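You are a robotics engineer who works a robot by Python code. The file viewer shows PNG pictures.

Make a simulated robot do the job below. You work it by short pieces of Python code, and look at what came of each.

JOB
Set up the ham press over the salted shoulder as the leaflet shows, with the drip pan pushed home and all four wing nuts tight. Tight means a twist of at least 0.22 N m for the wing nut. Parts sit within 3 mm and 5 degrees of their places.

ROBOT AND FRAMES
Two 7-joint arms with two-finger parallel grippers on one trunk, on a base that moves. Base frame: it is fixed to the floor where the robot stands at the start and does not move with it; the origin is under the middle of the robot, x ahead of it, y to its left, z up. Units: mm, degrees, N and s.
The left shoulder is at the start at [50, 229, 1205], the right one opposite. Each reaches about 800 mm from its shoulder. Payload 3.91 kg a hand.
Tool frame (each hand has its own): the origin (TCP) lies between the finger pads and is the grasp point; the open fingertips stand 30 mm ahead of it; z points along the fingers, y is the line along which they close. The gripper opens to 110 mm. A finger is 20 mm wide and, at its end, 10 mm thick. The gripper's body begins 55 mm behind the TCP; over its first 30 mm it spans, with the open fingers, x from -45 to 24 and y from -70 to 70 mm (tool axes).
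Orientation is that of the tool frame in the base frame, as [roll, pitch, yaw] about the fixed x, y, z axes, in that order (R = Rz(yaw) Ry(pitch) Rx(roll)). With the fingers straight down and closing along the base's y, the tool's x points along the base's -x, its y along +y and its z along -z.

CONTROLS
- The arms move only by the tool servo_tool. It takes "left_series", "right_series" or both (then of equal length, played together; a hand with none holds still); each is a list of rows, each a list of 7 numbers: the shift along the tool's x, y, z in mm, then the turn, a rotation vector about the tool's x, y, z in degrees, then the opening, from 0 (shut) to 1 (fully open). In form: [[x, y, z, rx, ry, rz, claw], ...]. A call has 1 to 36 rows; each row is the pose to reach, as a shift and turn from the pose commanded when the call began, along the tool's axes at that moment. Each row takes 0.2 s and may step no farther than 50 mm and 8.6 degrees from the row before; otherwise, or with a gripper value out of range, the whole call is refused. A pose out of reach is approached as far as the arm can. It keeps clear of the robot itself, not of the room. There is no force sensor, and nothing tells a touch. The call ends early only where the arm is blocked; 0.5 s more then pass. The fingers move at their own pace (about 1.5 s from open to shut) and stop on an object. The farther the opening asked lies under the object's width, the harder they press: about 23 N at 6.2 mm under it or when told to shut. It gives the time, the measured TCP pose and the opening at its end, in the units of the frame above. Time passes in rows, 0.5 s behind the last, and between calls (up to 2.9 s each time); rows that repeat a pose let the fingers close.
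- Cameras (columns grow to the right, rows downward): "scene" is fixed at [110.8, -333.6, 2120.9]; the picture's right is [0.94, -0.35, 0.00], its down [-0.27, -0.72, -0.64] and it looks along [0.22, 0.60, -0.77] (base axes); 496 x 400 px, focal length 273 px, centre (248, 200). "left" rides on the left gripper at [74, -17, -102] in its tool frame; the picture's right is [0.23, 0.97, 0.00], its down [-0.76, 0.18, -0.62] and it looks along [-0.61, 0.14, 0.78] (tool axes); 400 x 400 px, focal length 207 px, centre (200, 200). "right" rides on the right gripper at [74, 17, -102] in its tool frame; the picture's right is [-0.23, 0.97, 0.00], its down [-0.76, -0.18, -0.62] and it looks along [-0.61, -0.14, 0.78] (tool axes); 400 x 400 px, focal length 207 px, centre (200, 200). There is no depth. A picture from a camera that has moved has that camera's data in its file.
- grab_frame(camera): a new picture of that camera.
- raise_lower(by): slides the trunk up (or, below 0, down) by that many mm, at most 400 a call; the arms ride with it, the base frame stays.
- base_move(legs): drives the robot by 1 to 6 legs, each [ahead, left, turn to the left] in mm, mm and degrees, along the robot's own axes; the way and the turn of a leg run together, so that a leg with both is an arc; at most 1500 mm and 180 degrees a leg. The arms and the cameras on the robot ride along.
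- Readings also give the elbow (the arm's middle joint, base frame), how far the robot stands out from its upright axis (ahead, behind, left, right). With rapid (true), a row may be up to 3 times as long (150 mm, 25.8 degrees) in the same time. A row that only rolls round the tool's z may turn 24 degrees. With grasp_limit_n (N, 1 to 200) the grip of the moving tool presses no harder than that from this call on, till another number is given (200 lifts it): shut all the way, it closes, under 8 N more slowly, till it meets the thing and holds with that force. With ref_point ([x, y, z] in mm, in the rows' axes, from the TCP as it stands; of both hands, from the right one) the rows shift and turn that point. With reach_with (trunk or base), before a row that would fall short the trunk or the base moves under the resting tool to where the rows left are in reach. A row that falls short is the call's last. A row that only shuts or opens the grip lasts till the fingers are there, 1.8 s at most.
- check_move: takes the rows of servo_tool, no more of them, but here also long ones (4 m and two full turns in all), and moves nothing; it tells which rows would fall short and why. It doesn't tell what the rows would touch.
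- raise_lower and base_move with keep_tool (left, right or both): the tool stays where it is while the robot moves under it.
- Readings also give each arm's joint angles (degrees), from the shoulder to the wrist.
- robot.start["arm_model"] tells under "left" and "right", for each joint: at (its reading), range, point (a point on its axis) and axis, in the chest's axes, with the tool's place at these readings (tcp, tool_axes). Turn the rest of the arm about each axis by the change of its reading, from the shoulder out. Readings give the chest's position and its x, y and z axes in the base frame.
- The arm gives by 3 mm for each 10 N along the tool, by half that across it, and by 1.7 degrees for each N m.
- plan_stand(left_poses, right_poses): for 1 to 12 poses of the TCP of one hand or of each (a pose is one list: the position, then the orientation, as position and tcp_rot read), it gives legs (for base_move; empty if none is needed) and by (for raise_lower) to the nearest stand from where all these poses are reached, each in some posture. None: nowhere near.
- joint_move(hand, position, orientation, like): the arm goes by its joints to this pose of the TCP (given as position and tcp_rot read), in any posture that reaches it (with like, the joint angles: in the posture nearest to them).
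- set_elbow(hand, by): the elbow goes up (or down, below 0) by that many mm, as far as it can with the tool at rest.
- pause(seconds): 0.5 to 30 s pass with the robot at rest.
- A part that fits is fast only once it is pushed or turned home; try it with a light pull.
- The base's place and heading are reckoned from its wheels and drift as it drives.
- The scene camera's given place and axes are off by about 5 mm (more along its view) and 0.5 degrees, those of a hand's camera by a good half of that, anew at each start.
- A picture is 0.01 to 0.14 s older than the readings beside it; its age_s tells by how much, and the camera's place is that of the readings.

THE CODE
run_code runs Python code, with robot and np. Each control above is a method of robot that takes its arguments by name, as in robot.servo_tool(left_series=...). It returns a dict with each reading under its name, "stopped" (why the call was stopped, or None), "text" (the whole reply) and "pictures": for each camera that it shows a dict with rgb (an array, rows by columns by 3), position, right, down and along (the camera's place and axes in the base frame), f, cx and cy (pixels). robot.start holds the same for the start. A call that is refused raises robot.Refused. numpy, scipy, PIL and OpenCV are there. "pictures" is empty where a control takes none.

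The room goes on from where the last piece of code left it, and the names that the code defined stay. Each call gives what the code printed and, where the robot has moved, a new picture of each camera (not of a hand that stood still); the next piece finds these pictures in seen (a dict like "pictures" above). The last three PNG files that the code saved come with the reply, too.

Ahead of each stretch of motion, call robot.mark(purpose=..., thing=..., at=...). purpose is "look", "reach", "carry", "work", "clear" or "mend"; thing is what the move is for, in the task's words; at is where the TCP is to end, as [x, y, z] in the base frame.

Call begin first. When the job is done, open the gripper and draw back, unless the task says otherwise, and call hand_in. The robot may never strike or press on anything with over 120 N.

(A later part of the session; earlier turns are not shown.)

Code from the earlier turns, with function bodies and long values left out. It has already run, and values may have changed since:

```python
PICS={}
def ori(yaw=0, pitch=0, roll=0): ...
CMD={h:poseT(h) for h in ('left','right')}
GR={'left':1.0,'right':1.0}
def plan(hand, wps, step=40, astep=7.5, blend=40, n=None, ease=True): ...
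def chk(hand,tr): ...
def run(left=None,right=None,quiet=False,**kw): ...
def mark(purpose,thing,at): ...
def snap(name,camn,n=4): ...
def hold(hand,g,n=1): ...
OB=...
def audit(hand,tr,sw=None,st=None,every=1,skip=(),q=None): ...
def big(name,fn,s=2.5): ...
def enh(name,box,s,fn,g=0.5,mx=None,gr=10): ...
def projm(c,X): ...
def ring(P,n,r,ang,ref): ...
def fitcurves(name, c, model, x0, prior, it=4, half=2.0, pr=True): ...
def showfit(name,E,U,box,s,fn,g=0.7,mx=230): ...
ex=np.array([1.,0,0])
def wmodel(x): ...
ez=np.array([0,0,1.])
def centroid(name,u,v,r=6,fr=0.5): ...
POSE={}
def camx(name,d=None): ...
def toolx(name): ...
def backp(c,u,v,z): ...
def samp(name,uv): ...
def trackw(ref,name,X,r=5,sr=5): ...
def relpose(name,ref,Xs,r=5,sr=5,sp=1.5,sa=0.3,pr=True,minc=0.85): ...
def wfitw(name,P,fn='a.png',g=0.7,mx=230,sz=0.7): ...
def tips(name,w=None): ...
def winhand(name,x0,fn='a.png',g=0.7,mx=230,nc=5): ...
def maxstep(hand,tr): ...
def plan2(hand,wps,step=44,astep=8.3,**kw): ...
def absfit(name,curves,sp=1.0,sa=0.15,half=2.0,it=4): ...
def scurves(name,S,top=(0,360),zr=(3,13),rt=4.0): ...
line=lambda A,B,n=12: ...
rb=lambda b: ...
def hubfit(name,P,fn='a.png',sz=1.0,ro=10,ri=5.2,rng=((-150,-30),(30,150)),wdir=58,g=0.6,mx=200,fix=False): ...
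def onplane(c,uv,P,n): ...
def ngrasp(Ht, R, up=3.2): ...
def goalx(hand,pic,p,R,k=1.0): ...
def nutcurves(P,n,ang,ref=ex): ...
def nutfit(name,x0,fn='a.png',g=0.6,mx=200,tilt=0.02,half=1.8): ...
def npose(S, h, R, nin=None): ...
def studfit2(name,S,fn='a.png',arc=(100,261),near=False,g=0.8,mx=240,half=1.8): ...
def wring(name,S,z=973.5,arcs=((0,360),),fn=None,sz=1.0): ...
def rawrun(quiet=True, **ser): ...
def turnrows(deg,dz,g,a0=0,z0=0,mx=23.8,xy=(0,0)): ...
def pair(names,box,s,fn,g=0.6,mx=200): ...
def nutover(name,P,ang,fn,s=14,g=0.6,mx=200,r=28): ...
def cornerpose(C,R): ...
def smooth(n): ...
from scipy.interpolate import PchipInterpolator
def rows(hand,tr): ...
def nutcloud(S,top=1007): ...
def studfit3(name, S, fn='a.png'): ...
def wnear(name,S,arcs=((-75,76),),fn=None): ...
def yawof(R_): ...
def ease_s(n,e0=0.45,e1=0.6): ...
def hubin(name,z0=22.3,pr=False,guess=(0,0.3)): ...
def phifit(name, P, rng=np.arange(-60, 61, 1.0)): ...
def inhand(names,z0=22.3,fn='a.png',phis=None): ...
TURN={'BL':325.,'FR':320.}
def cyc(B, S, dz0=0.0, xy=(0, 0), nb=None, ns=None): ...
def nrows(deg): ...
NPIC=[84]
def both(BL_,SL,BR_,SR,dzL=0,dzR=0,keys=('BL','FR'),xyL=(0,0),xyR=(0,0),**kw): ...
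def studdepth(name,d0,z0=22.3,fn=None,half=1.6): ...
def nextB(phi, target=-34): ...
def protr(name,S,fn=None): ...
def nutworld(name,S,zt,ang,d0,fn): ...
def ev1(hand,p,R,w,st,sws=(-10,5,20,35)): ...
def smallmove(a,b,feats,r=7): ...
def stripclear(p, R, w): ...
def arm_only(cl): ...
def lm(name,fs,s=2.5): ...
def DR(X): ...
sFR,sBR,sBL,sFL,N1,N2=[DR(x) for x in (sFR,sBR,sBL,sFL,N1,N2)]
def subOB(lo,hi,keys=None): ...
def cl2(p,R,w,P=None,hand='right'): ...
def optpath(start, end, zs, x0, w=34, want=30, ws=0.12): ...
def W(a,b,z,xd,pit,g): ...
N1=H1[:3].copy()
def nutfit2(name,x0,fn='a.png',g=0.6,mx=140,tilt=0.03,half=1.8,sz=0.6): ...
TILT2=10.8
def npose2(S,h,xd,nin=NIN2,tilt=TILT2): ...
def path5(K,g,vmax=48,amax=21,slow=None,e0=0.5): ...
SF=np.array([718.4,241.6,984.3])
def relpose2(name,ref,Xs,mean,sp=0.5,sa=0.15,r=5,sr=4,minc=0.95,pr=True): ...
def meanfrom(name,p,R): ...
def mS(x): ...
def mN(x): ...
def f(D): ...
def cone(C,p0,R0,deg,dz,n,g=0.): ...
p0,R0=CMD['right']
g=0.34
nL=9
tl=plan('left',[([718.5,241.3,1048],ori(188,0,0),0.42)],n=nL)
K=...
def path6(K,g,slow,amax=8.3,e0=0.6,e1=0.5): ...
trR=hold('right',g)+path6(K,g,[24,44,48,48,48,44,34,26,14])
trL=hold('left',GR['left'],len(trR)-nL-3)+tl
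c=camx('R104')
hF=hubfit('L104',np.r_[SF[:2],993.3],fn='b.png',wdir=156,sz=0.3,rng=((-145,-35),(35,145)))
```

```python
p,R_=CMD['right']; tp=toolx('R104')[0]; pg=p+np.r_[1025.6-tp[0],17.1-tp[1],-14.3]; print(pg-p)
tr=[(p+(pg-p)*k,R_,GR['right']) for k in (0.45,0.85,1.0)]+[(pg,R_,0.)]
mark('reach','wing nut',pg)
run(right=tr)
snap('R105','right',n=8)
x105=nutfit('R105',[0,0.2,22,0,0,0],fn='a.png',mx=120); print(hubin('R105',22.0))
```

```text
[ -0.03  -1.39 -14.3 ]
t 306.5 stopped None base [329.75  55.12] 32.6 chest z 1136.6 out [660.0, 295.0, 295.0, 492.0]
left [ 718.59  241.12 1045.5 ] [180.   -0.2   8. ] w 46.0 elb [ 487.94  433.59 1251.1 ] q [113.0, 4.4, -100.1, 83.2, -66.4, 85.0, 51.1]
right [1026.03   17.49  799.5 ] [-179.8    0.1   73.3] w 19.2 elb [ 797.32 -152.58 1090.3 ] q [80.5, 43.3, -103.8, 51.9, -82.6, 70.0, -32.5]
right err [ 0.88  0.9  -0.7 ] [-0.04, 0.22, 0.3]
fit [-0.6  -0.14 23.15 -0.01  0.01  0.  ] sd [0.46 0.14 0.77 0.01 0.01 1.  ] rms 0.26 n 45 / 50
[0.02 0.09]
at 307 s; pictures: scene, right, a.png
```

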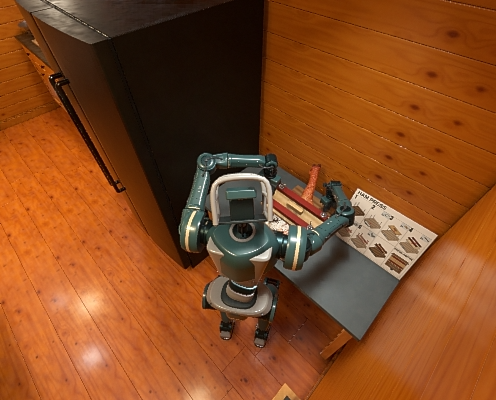

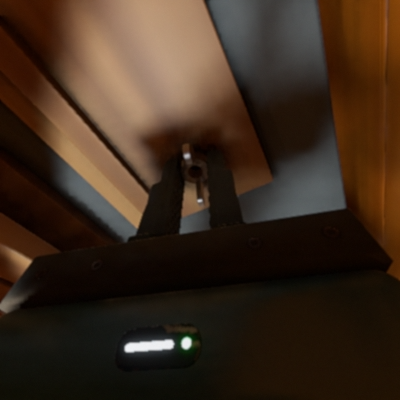

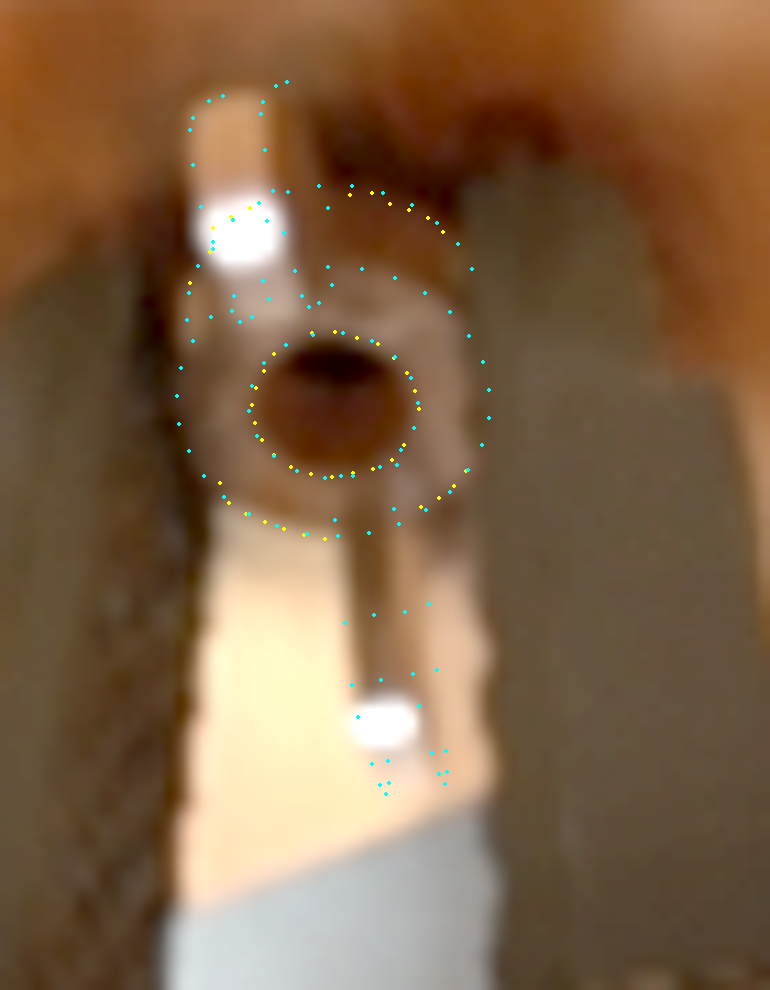

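```python
NIN1=np.array([-0.1,0.05,22.3]); Rh=ori(229-180,0,0); ph=npose(sBR,27,Rh,NIN1); p0=CMD['right'][0]
K=np.array([[*p0,73,0],[1023.5,17,828,72,0],[1013,14,860,67,0],[1002,9,905,62,0],[984,3,965,66,0],[948,-10,1025,100,0],[885,-34,1058,165,0],[842,-43,1055,215,0],[*ph,229,0]])
trR=path6(K,0.,[22,30,42,50,50,48,36,18],amax=21,e0=0.5)
print(len(trR),maxstep('right',trR),[cl2(t[0],t[1],19).min().round() for t in trR])
OB['nuts']=np.vstack([nutcloud(sBL,1001),nutcloud(sFR,1001),nutcloud(sFL,1007)])
w=audit('right',trR,sw=0); c=chk('right',trR); print(c)
if c=='every row is in reach' and w>14:
    mark('carry','wing nut',ph)
    run(right=trR,rapid=True)
    snap('R106','right',n=10); big('R106','r.png',2.5)
```

```text
14 (np.float64(48.597553832121484), np.float64(20.77076828178039)) [np.float64(21.0), np.float64(23.0), np.float64(17.0), np.float64(25.0), np.float64(55.0), np.float64(77.0), np.float64(73.0), np.float64(63.0), np.float64(62.0), np.float64(57.0), np.float64(51.0), np.float64(43.0), np.float64(38.0), np.float64(31.0)]
right joint margin 14 end q [ 129.   76. -115.  116.  -76.   98. -158.] elbow [ 718. -320. 1188.] [(17, ('body', 'leaflet'), [1011.0, 13.0, 866.0]), (21, ('body', 'wall'), [1025.0, 17.0, 811.0]), (25, ('cam', 'shank'), [1011.0, 13.0, 866.0]), (27, ('body', 'shank'), [1011.0, 13.0, 866.0])]
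every row is in reach
t 309.7 stopped None base [329.75  55.12] 32.6 chest z 1138.6 out [527.0, 295.0, 295.0, 590.0]
left [ 718.28  240.93 1045.8 ] [179.9  -0.2   8. ] w 46.0 elb [ 488.47  430.17 1260.1 ] q [113.7, 4.3, -101.4, 83.4, -65.5, 83.8, 50.8]
right [ 830.19  -45.47 1045.6 ] [ 179.9    0.2 -130.6] w 19.2 elb [ 726.02 -318.67 1164.2 ] q [108.0, 77.5, -91.3, 116.4, -79.1, 102.8, -156.5]
right err [ 0.16 -0.06  1.  ] [0.22, -0.05, 0.4]
at 310 s; pictures: scene, right, r.png
```

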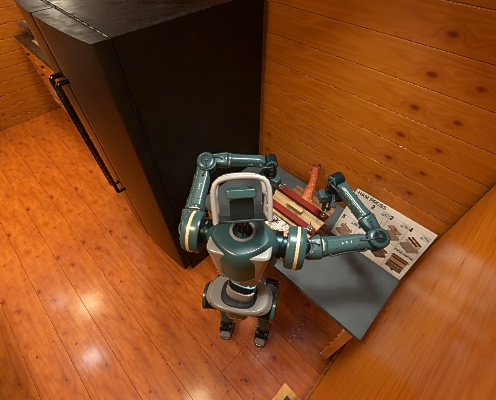

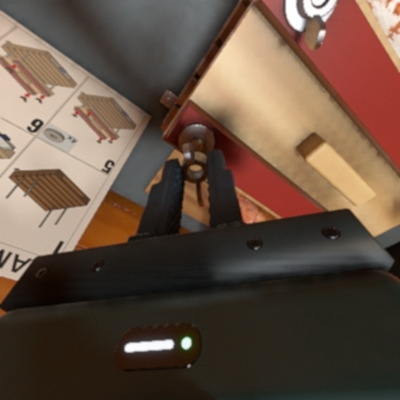

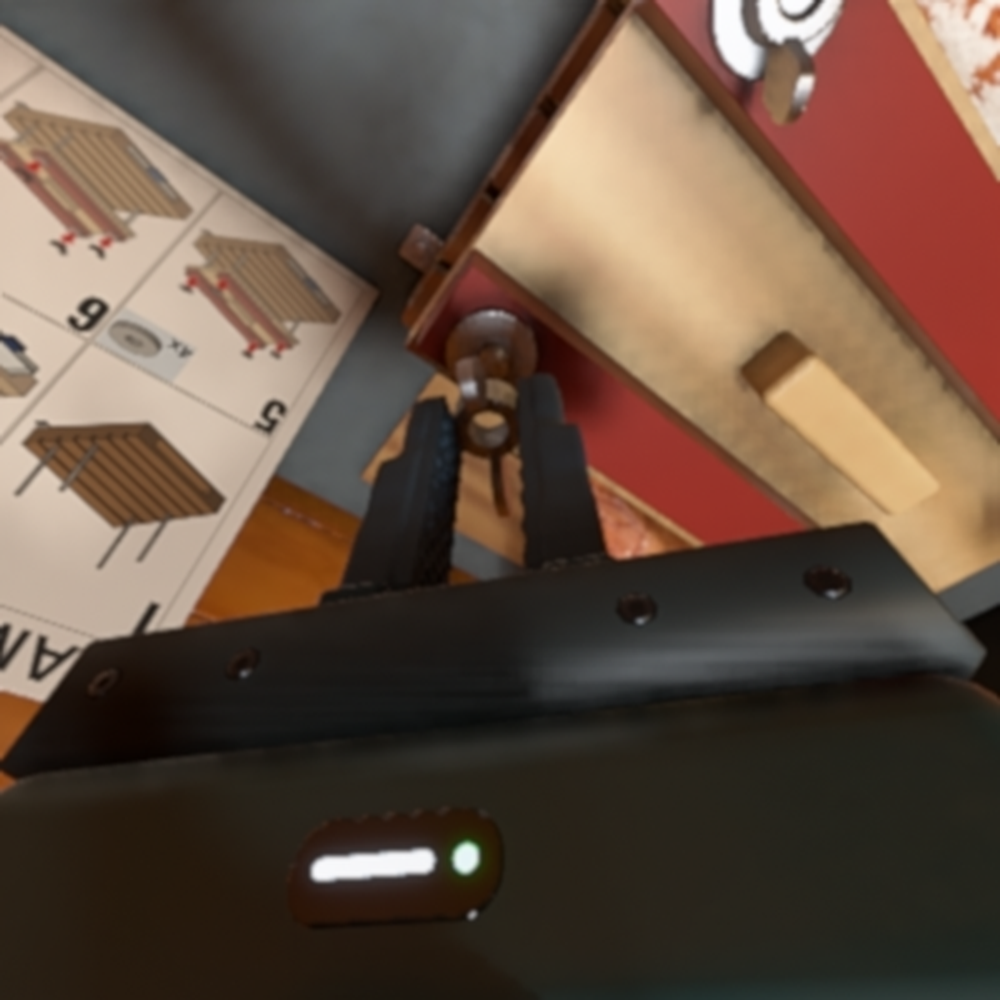

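```python
POSE['R106']=0.5*meanfrom('R106',*CMD['right'])
S106=studfit3('R106',sBR,fn='a.png'); W106=wring('R106',sBR,z=974.,arcs=((-120,121),),sz=0.01,fn='b.png'); W106f=wring('R106',sBR,z=974.,arcs=((-120,121),),sz=5)
print(hubin('R106',22.3))
for nm in ('R94','R95'):
    s_=studfit3(nm,sBR,fn=None); w_=wring(nm,sBR,z=974.,sz=0.01); c=camx(nm); print(nm,s_,w_,w_-s_,(np.array(c['position'])-s_)/(c['position'][2]-s_[2]))
c=camx('R106'); print(S106,W106-S106,(np.array(c['position'])-S106)/(c['position'][2]-S106[2]))
enh('R106',(172,116,222,190),14,'c.png',0.6,150)
```

```text
fit [829.02 -45.65] sd [0.17 0.18] rms 0.38 n 12 / 26
fit [830.15 -45.28 974.  ] sd [0.08 0.07 0.01] rms 0.3 n 39 / 41
fit [830.87 -44.83 971.44] sd [0.24 0.16 0.82] rms 0.25 n 39 / 41
[-0.13 -0.07]
fit [829.44 -43.81] sd [0.11 0.11] rms 0.3 n 26 / 26
fit [829.97 -44.5  974.  ] sd [0.13 0.13 0.01] rms 0.55 n 60 / 60
R94 [829.44 -43.81 984.3 ] [829.97 -44.5  974.  ] [  0.53  -0.69 -10.3 ] [ 0.49 -0.14  1.  ]
fit [829.49 -45.22] sd [0.13 0.1 ] rms 0.42 n 24 / 26
fit [830.14 -45.72 974.  ] sd [0.11 0.14 0.01] rms 0.48 n 60 / 60
R95 [829.49 -45.22 984.3 ] [830.14 -45.72 974.  ] [  0.65  -0.5  -10.3 ] [ 0.5  -0.09  1.  ]
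[829.02 -45.65 984.3 ] [  1.13   0.37 -10.3 ] [-0.38 -0.25  1.  ]
at 310 s; pictures: a.png, b.png, c.png
```

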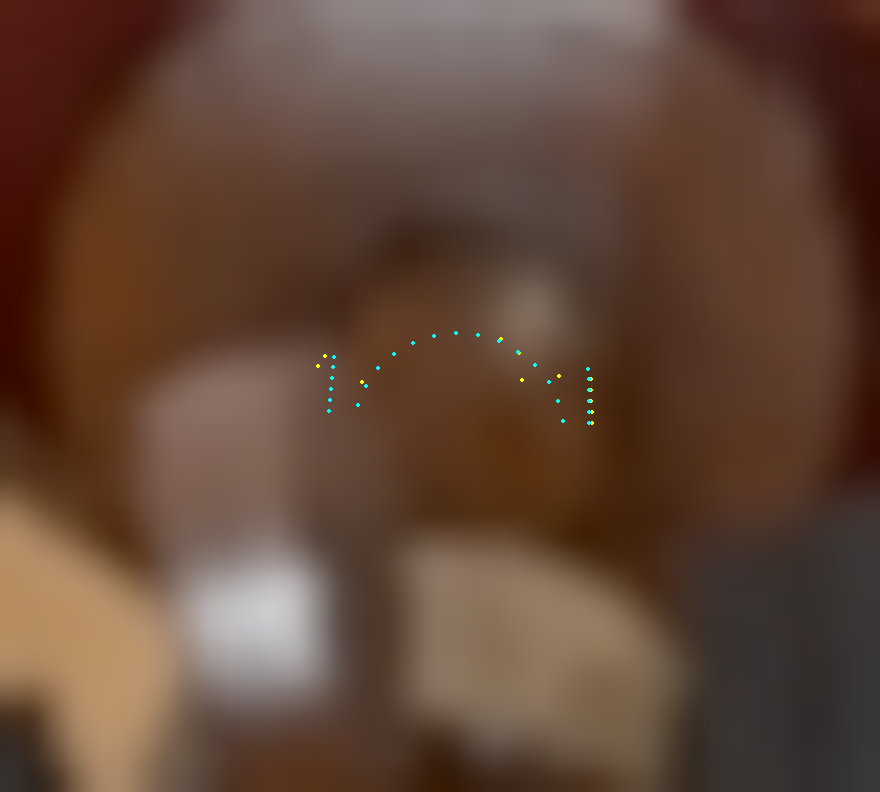

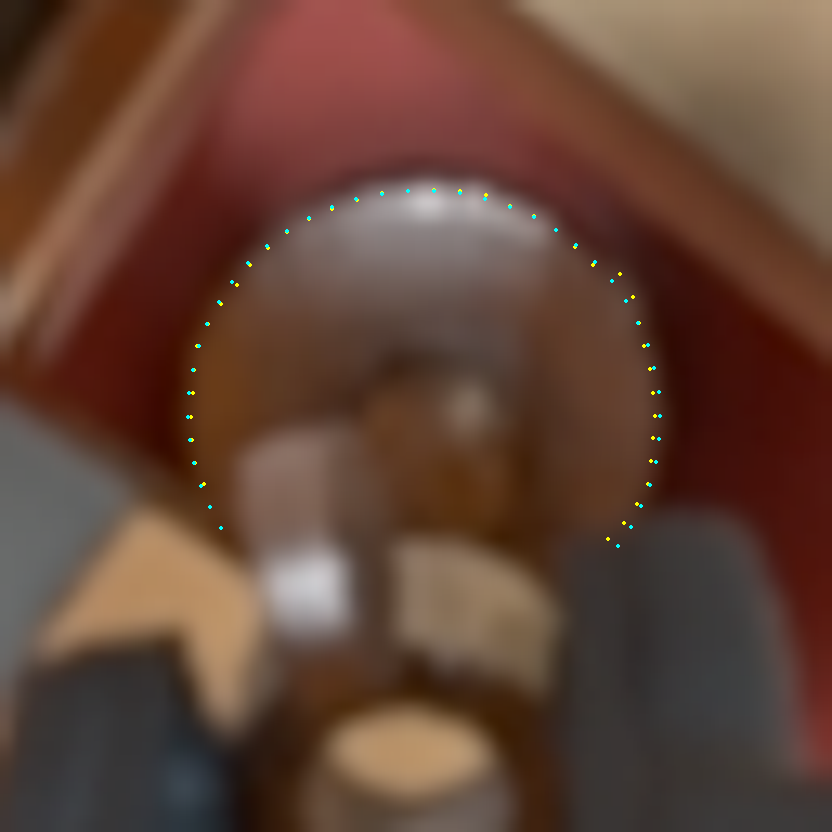

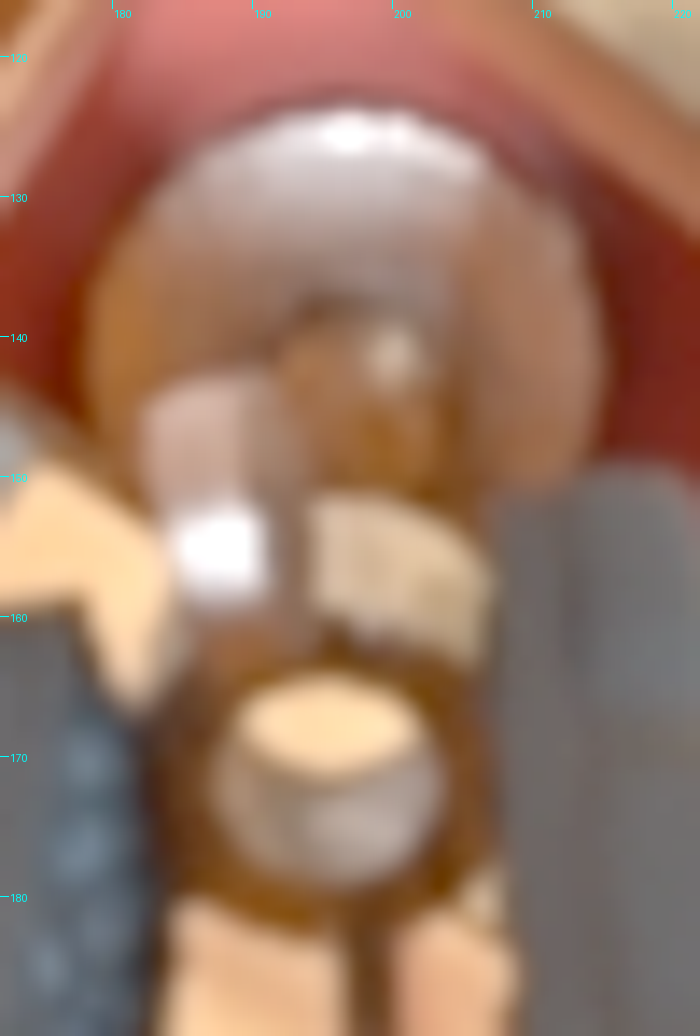

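```python
SB=np.array([830.0,-44.8,984.5]); NIN1=np.array([-0.1,0.0,22.3])
Rh=ori(232-180,0,0); p=npose(SB,3.5,Rh,NIN1); pg,Rg=goalx('right','R106',p,Rh); print(pg-CMD['right'][0])
p0,R0=CMD['right']
tr=plan('right',[(pg,Rg,0.)],n=3); tr=[(p0+(pg-p0)*np.array([kx,kx,kz]),t[1],0.) for t,kx,kz in zip(tr,(0.6,1,1),(0.45,0.85,1))]
pl,Rl=CMD['left']; pgl=pl+[-0.7,0.1,-31.9]
tl=[(pl+(pgl-pl)*k,Rl,0.42) for k in (0.45,0.85,1)]
mark('carry','wing nut',pg)
run(left=tl,right=tr)
snap('R107','right',n=10); snap('L107','left',n=8)
c=camx('R106'); LM8=[backp(c,u/2.5,v/2.5,z)[0] for u,v,z in [(379,289,765),(408,345,967.5),(478,252,967.5),(420,245,765),(790,335,945),(748,378,945),(938,490,1000),(893,512,1000),(798,75,999),(90,312,850),(272,412,850),(548,104,818),(495,190,818),(135,338,840)]]
relpose2('R107','R106',LM8,meanfrom('R107',p,Rh))
tp,tR=toolx('R107'); B107=tp+tR@(NIN1+[0,0,11]); print('nut base',B107,'stud',SB)
print(wring('R107',SB,z=974,arcs=((-65,66),),fn='b.png',sz=0.01)-W106)
inhand(['L107'],z0=21.8,fn='a.png')
```

```text
[ -0.36   0.47 -23.84]
t 310.7 stopped None base [329.75  55.12] 32.6 chest z 1138.6 out [526.0, 295.0, 295.0, 591.0]
left [ 716.75  242.39 1016.7 ] [180.   -0.2   8. ] w 46.0 elb [ 490.41  434.67 1245.8 ] q [111.1, 4.6, -103.4, 85.6, -68.0, 80.6, 52.0]
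right [ 829.75  -45.49 1022.7 ] [-180.    0. -128.] w 19.2 elb [ 722.62 -322.28 1160.  ] q [105.1, 78.3, -92.5, 117.6, -81.5, 99.5, -159.3]
left err [-1.05  0.99  0.6 ] [0.03, -0.2, -0.0]
right err [ 0.06 -0.54  1.94] [0.05, -0.02, 0.17]
R107 corr [ 0.75  0.39 -0.59  0.14  0.35  0.01] mean [ 0.13  0.47 -0.87  0.02  0.    0.06] sd [0.28 0.24 0.34 0.1  0.15 0.09]
   res [(0.98, [-0.2, 0.4]), (1.0, [0.4, 1.0]), (1.0, [-0.2, -0.5]), (0.97, [0.1, 0.2]), (0.99, [3.5, 2.1]), (0.99, [-0.3, -0.0]), (0.99, [0.1, -0.1]), (0.99, [-0.1, -0.2]), (0.97, [-2.0, -1.6]), (0.97, [0.1, -0.3])]
nut base [830.42 -44.81 988.27] stud [830.  -44.8 984.5]
fit [830.31 -45.24 974.  ] sd [0.08 0.09 0.01] rms 0.22 n 22 / 22
[0.16 0.04 0.  ]
L107 hub xy [1.77 1.14] phi 45.0 w 46.0 tcp [ 717.3  242.8 1015.7]
at 311 s; pictures: scene, right, left, b.png, a.png
```

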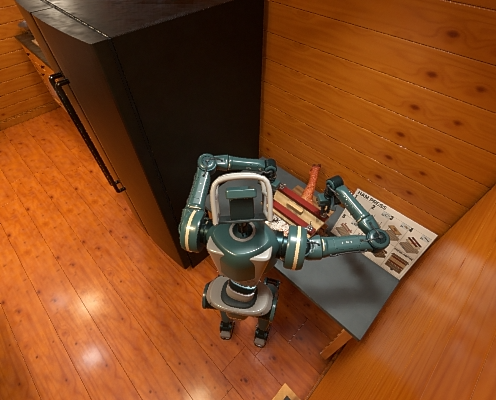

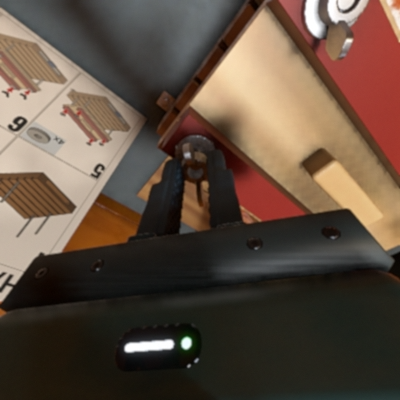

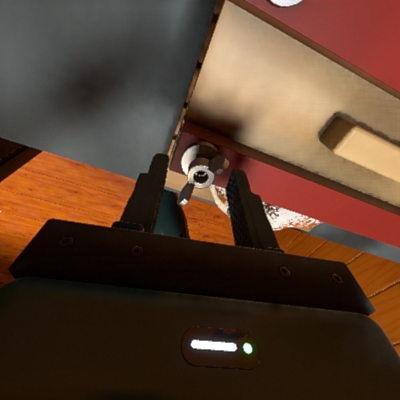

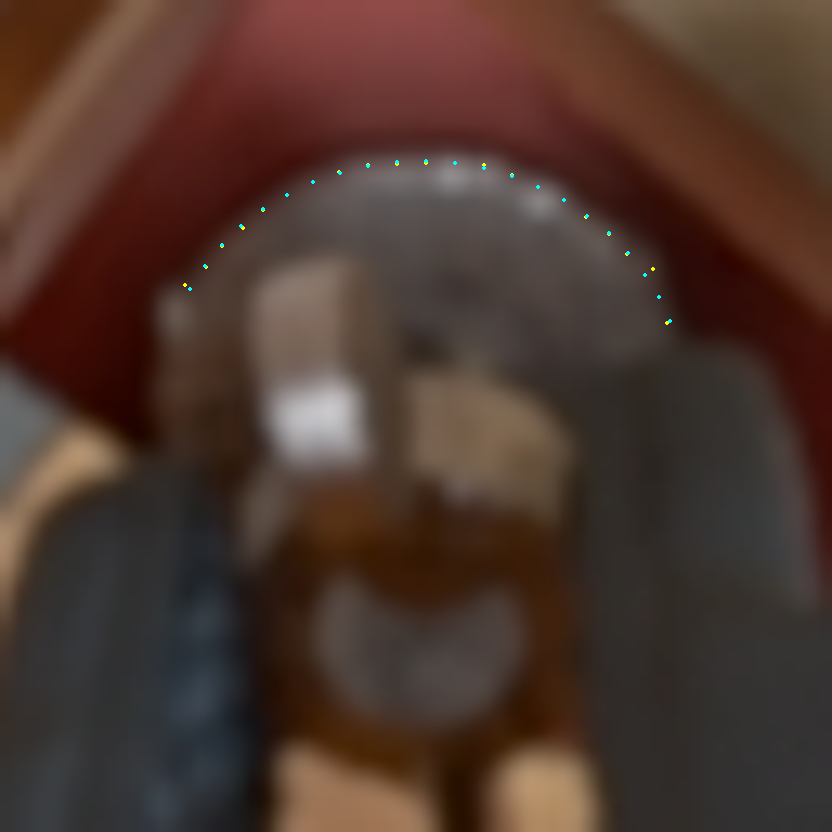

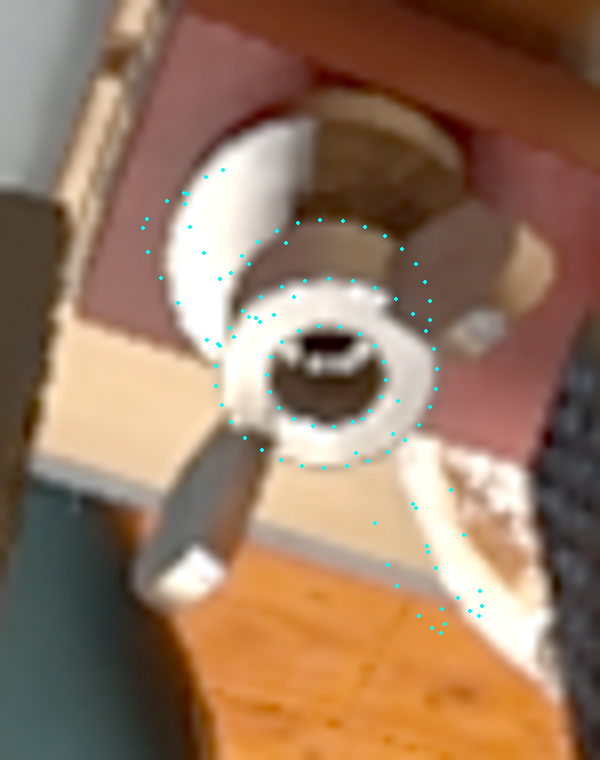

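```python
p0,R0=CMD['right']; d=np.array([-0.2,0.05,0])
tr=[(p0+d+[0,0,-2.5],R0,0.),(p0+d+[0,0,-5],R0,0.),(p0+d+[0,0,-7.0],R0,0.)]
pl,Rl=CMD['left']; pgl=pl+Rl@[1.0,0.9,0.8]
tl=[(pgl,Rl,0.42),(pgl,Rl,0.2),(pgl,Rl,0.),(pgl,Rl,0.)]
mark('carry','wing nut',tr[-1][0])
run(left=tl,right=tr)
snap('R108','right',n=10); snap('L108','left',n=8)
tp0,tR0=toolx('R107')
relpose2('R108','R107',LM8,meanfrom('R108',tp0+d+[0,0,-5.5],tR0),sp=1.5)
print('moved',toolx('R108')[0]-tp0)
inhand(['L108','R108'],z0=22.3,fn='a.png')
```

```text
t 311.6 stopped None base [329.75  55.12] 32.6 chest z 1138.7 out [527.0, 295.0, 295.0, 591.0]
left [ 718.81  241.12 1015.5 ] [180.   -0.2   8. ] w 18.4 elb [ 492.67  432.87 1249.6 ] q [110.9, 4.2, -103.5, 85.1, -68.0, 80.6, 52.0]
right [ 829.67  -44.68 1016.6 ] [-179.9    0.1 -128.2] w 19.2 elb [ 724.03 -318.2  1158.7 ] q [104.4, 78.4, -92.8, 117.9, -82.1, 98.7, -159.1]
left err [-0.1   0.48  0.2 ] [0.03, -0.2, -0.0]
right err [0.19 0.21 2.84] [0.07, -0.16, -0.03]
R108 corr [ 0.59 -0.33 -0.02  0.22  0.44  0.03] mean [ 0.35 -0.44 -0.74  0.18  0.47  0.1 ] sd [0.14 0.17 0.22 0.07 0.07 0.05]
   res [(1.0, [-0.1, -0.1]), (0.99, [0.2, 0.0]), (1.0, [0.2, 0.2]), (1.0, [-0.3, -0.1]), (0.99, [-0.1, -0.4]), (1.0, [2.6, 2.6]), (1.0, [-0.1, -0.1]), (1.0, [-0.1, -0.1]), (0.99, [0.0, -0.2]), (0.97, [-0.1, 0.1]), (0.96, [-0.1, 0.2]), (0.99, [0.0, -0.2])]
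moved [ 0.04  0.16 -4.79]
L108 hub xy [-0.14 -0.08] phi -31.0 w 18.4 tcp [ 718.8  241.  1014.5]
R108 hub xy [-0.08 -0.09] phi -1.0 w 19.2 tcp [ 830.   -44.5 1016.8]
at 312 s; pictures: scene, right, left, a.png
```

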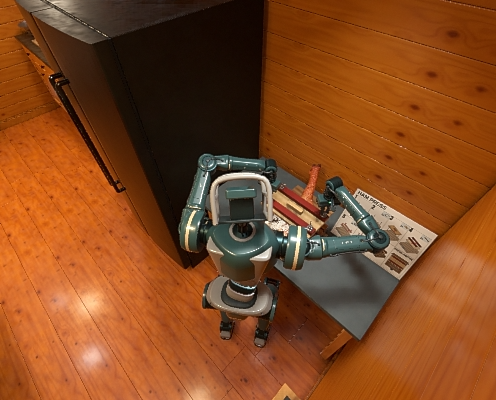

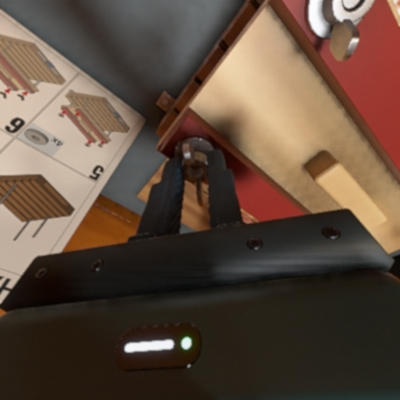

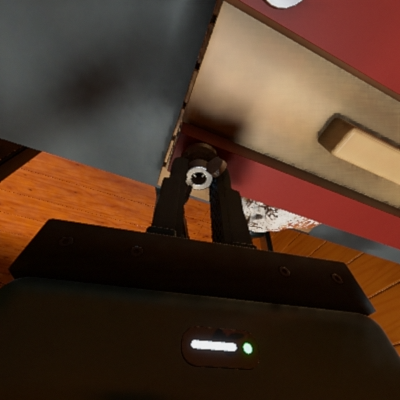

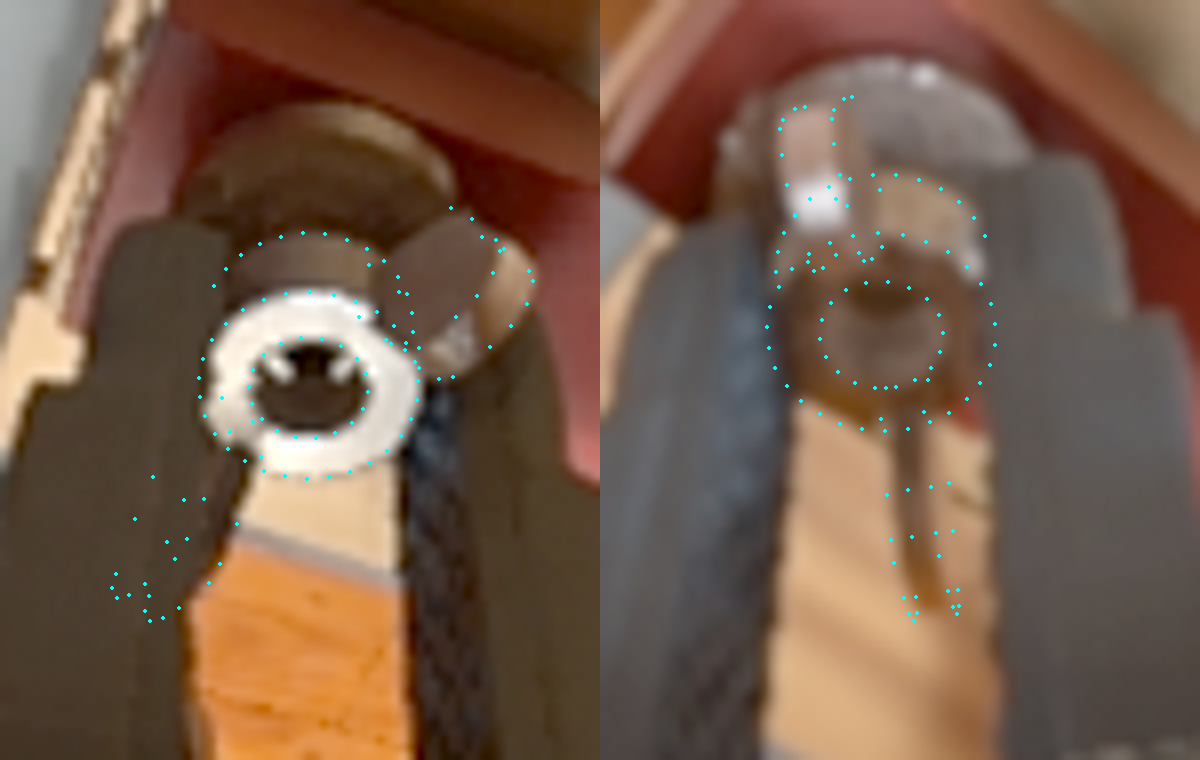

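```python
def segn(deg,n):
    w=np.ones(n); e=np.clip((abs(deg)/23.8-(n-2))/2,0.6,1) if n>2 else 1; w[0]=w[-1]=e
    s=np.cumsum(w)/w.sum(); assert np.diff(np.r_[0,s]).max()*abs(deg)<23.99; return s
n=nrows(322); print(n)
rl=[[0,0,214/240*k,0,0,214*k,0.] for k in segn(214,n)]; rr=[[0,0,322/240*k,0,0,322*k,0.] for k in segn(322,n)]
mark('work','wing nuts',CMD['right'][0]-[0,0,1.3])
r=rawrun(left=rl,right=rr,quiet=False); TURN['FL']+=214; TURN['BR']=322.
snap('R109','right',n=8); snap('L109','left',n=8)
inhand(['L109','R109'],z0=22.3,fn='a.png'); big('R109','r.png',2)
```

```text
14
t 314.9 stopped None base [329.75  55.12] 32.6 chest z 1138.6 out [490.0, 295.0, 295.0, 592.0]
left [ 719.6   241.64 1013.7 ] [180.   -0.2 153.8] w 17.8 elb [ 506.04  447.98 1183.6 ] q [98.0, 5.2, -87.9, 84.5, -82.2, 93.7, -159.1]
right [ 829.62  -43.34 1014.8 ] [180.   -0.2 -90. ] w 19.2 elb [ 725.51 -320.75 1148.3 ] q [93.3, 78.4, -80.7, 118.1, -83.5, 100.7, 163.0]
L109 hub xy [0.04 0.15] phi -23.0 w 17.8 tcp [ 719.5  241.5 1013.8]
R109 hub xy [-0.43 -0.15] phi 3.0 w 19.2 tcp [ 829.4  -44.  1015. ]
at 315 s; pictures: scene, right, left, a.png, r.png
```

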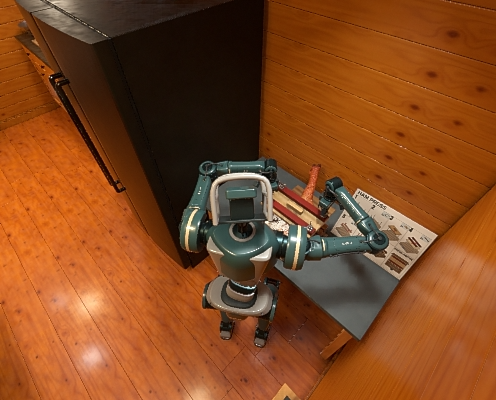

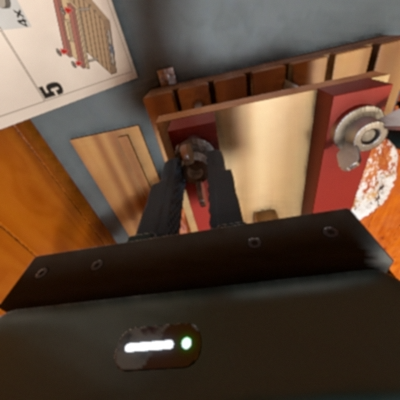

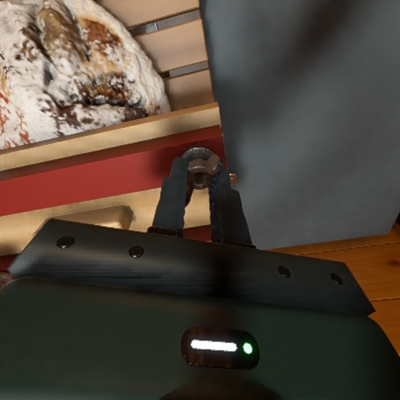

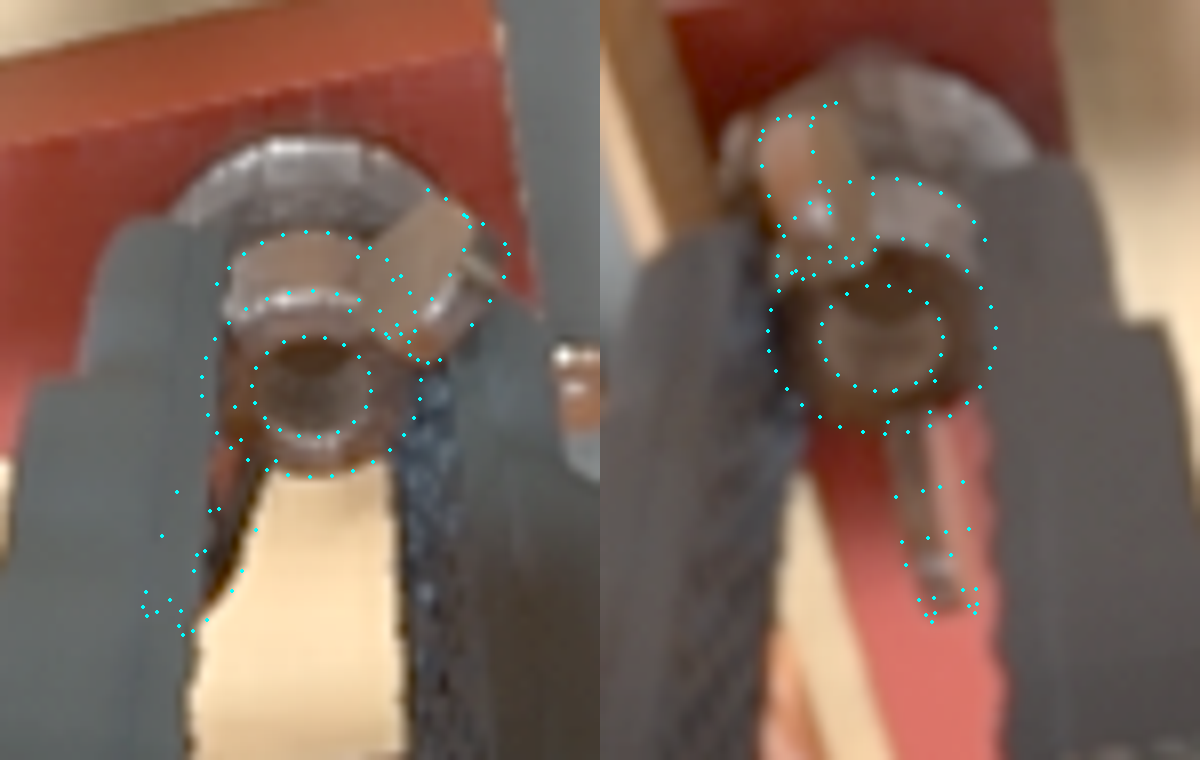

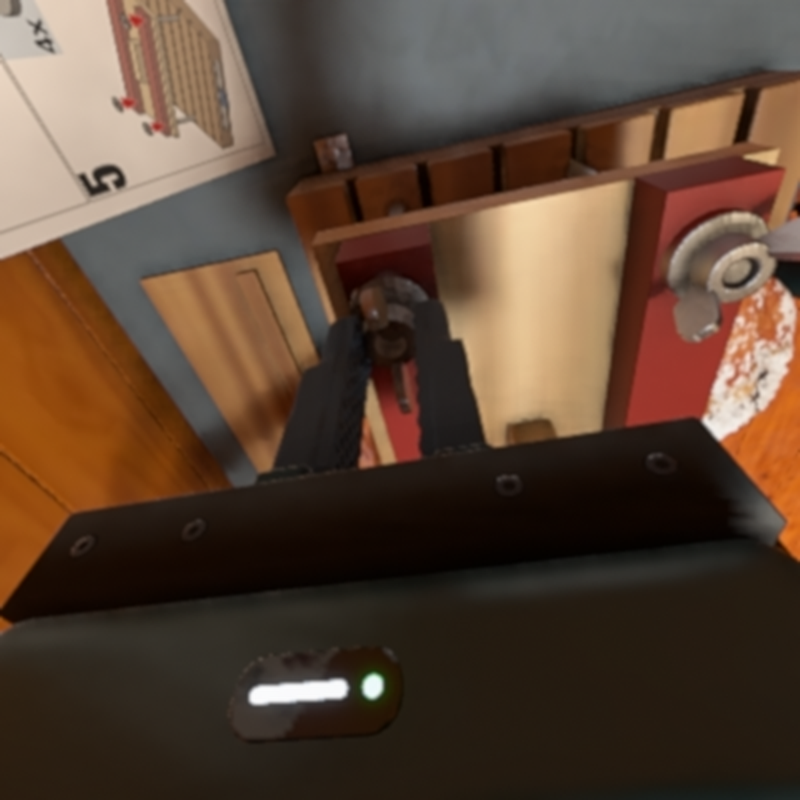

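```python
mark('work','wing nut',CMD['right'][0]+[0,0,4.8])
r=rawrun(right=[[0,0,-4.8,0,0,0,0.]])
snap('R110','right',n=8)
smallmove('R109','R110',[(137,78,765),(51,91,800),(71,139,765),(139,126,765),(167,76,765),(145,98,818),(157,119,941),(318,91,941),(392,85,967),(370,133,986),(348,160,998),(265,215,1000),(78,63,790)])
enh('R109',(320,90,400,185),11,'a.png',0.8,240)
```

```text
R109 R110 move (tool frame) [ 0.07 -0.04  0.02 -0.26 -0.19  0.33] sd [0.11 0.11 0.08 0.03 0.05 0.03] rms 2.63
  shifts [[-1.04, 0.25], [-1.01, 0.8], [-0.63, 0.67], [-0.52, 0.19], [-0.95, -0.29], [-0.89, 0.03], [-0.65, 0.18], [-0.81, -0.91], [-0.65, -1.51], [-0.18, -1.42], [-0.33, -0.99], [1.45, -0.64], [-1.23, 0.56]]
at 315 s; pictures: scene, a.png
```

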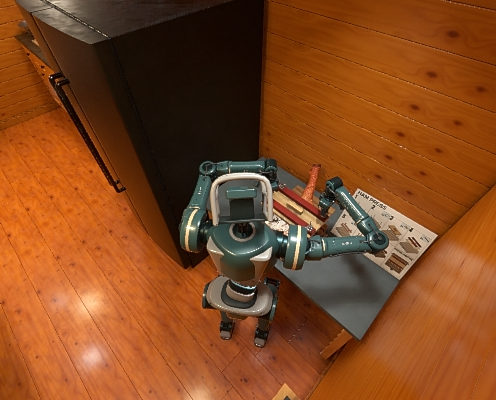

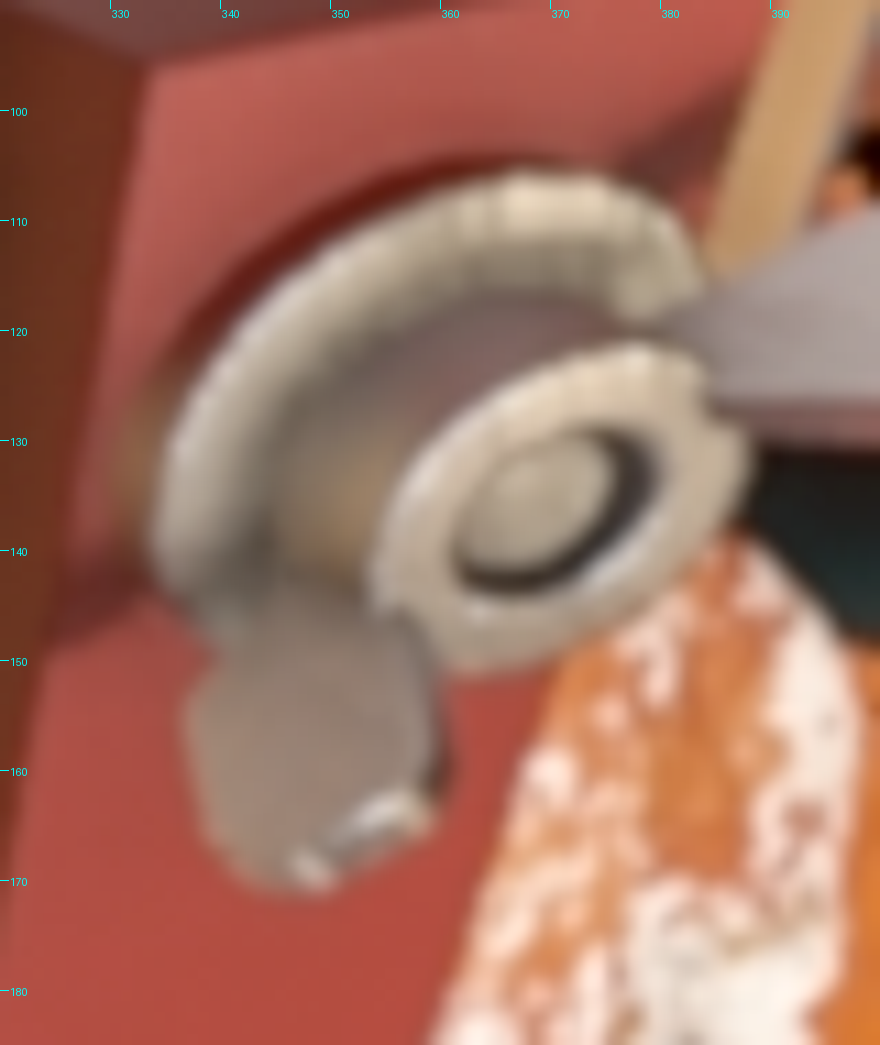

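```python
def seat(name,S,ang,fn=None,z0=986.,wa=(-75,76),ha=None):
    c=camx(name); ref=np.array(c['position'])-S; ref[2]=0; ref/=np.linalg.norm(ref)
    x1,E1,U1=fitcurves(name,c,lambda x:[ring(np.r_[x[:2],z0],ez,5.55,np.arange(0,360,12.),ref)],list(S[:2]),[],half=3,pr=False)
    x1,E1,U1=fitcurves(name,c,lambda x:[ring(np.r_[x[:2],z0],ez,5.55,np.arange(0,360,12.),ref)],list(x1),[],half=1.5,pr=False)
    side=np.cross(ez,ref); H=np.r_[x1,z0]
    x2,E2,U2=fitcurves(name,c,lambda x:[ring(H+side*x[0]-ez*x[1],ez,16,np.arange(wa[0],wa[1],5.),ref)],[0,11.],[],half=2.5,pr=False)
    x3,E3,U3=fitcurves(name,c,lambda x:[ring(H-ez*x[0],ez,4,np.arange(130,231,10.),ref)],[2.],[],half=1.3,pr=False)
    u,v=projm(c,H)[0].astype(int)
    if fn: showfit(name,np.vstack([E1,E2,E3]),np.vstack([U1,U2,U3,projm(c,ring(H-ez*11,ez,10,np.arange(-80,81,10.),ref))]),(u-42,v-36,min(u+30,400),v+30),12,fn,0.8,240)
    v_=np.array(c['position'])-H
    print(name,'hub',H.round(1),'washer side/below',x2.round(2),'stud depth',x3.round(2),'view tan',(np.linalg.norm(v_[:2])/v_[2]).round(2),'dir',ref.round(2))
seat('R109',sFR+[0.5,0.5,0],37,'a.png')
seat('R108',sFR+[0.5,0.5,0],37,'b.png')
seat('L94',sBL,96,'c.png',wa=(-100,101)); seat('L95',sBL,96,None,wa=(-100,101))
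```

```text
R109 hub [713.  -40.8 986. ] washer side/below [ 0.53 11.92] stud depth [1.95] view tan 0.92 dir [ 0.79 -0.62  0.  ]
R108 hub [714.2 -42.  986. ] washer side/below [-0.64 11.46] stud depth [2.88] view tan 0.55 dir [ 0.76 -0.65  0.  ]
L94 hub [834.4 238.7 986. ] washer side/below [ 0.5  14.77] stud depth [2.83] view tan 0.45 dir [ 0.13 -0.99  0.  ]
L95 hub [835.3 239.2 986. ] washer side/below [ 0.48 14.2 ] stud depth [1.85] view tan 0.41 dir [ 0.14 -0.99  0.  ]
at 315 s; pictures: a.png, b.png, c.png
```

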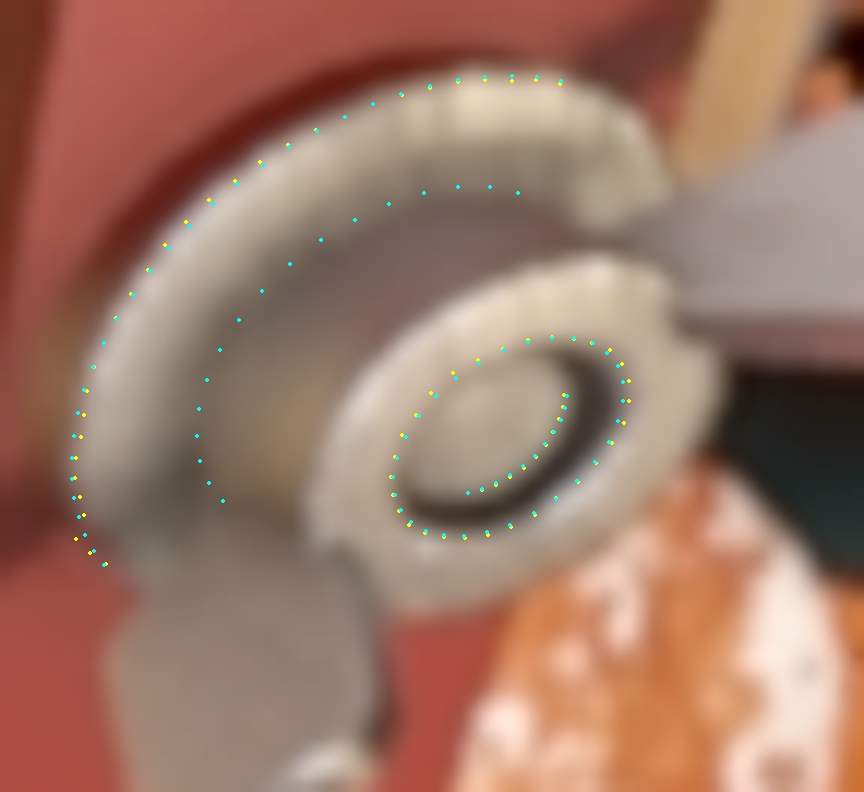

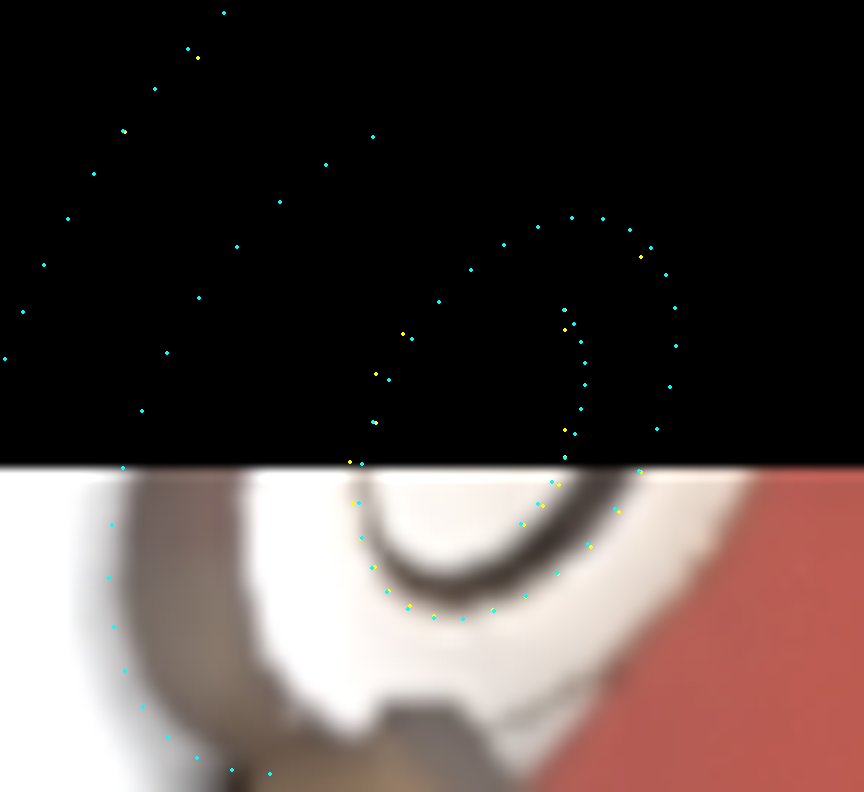

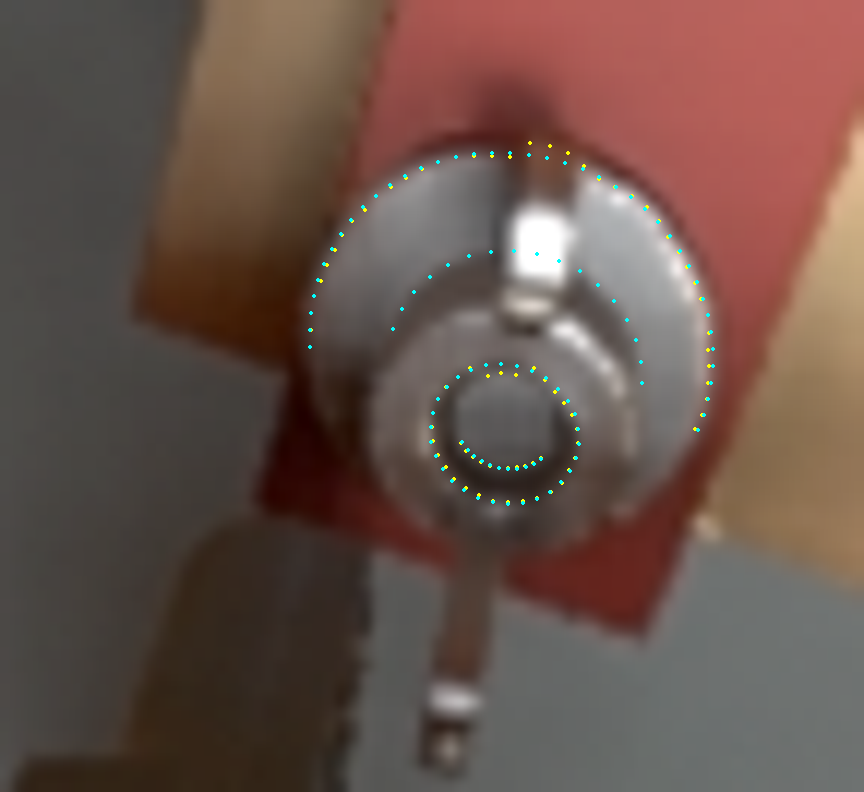

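```python
c=camx('R102'); print(projm(c,np.r_[sBL[:2],986]),c['position'])
U=projm(c,np.vstack([ring(np.r_[sBL[:2],986.],ez,10,np.arange(0,360,6.),ex),ring(np.r_[sBL[:2],986.],ez,5.5,np.arange(0,360,12.),ex),ring(np.r_[sBL[:2],975.],ez,10,np.arange(0,360,6.),ex),ring(np.r_[sBL[:2],975.],ez,16,np.arange(0,360,6.),ex),ring(np.r_[sBL[:2],968.],ez,16,np.arange(180,360,6.),ex)]))
showfit('R102',np.zeros((0,2)),U,(0,10,65,120),9,'a.png',0.8,240)
print([k for k in PICS if k[0]=='L'][-25:])
```

```text
[[-8.86 68.75]] [ 770.08  158.09 1101.97]
['L81', 'L82', 'L83', 'L84', 'L85', 'L86', 'L87', 'L88', 'L89', 'L90', 'L91', 'L92', 'L93', 'L94', 'L95', 'L99', 'L100', 'L100b', 'L101', 'L102', 'L103', 'L104', 'L107', 'L108', 'L109']
at 315 s; pictures: a.png
```

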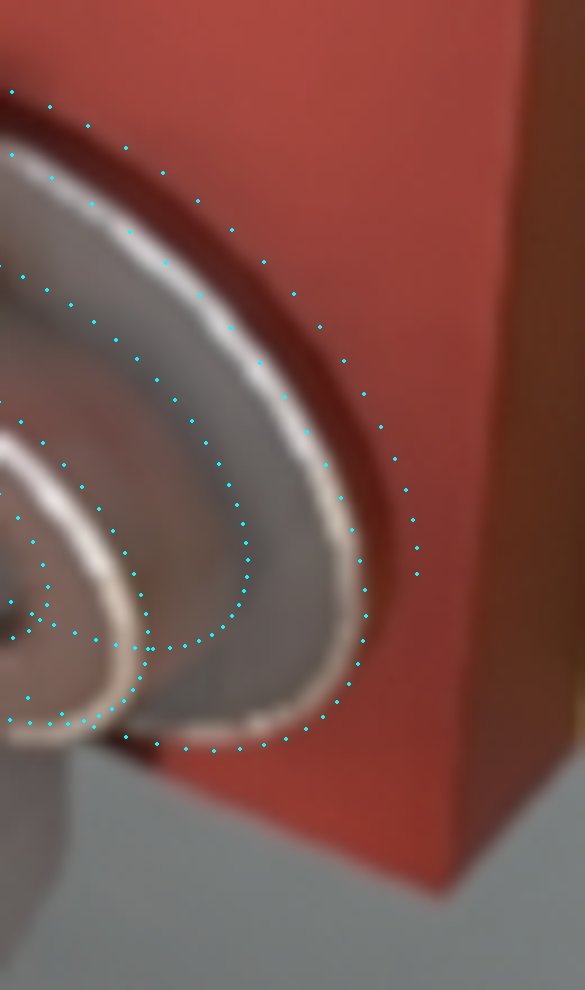

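```python
NPIC[0]=111
res,r=both(322,322,217,217,dzL=0,dzR=2.4,keys=('FL','BR'))
print([studdepth('L111',6.5),studdepth('R111',7.7)])
```

```text
t 323.3 q7 -158.6 163.4 {'BL': np.float64(2013.0), 'FR': np.float64(2008.0), 'FL': 800.0, 'BR': 539.0}
L111 hub xy [ 0.06 -0.17] phi 22.0 w 17.8 tcp [ 718.5  241.8 1012.9]
R111 hub xy [-0.82 -0.14] phi -23.0 w 17.9 tcp [ 829.5  -44.1 1014.3]
[6.46, 8.39]
at 323 s; pictures: scene, p111.png
```

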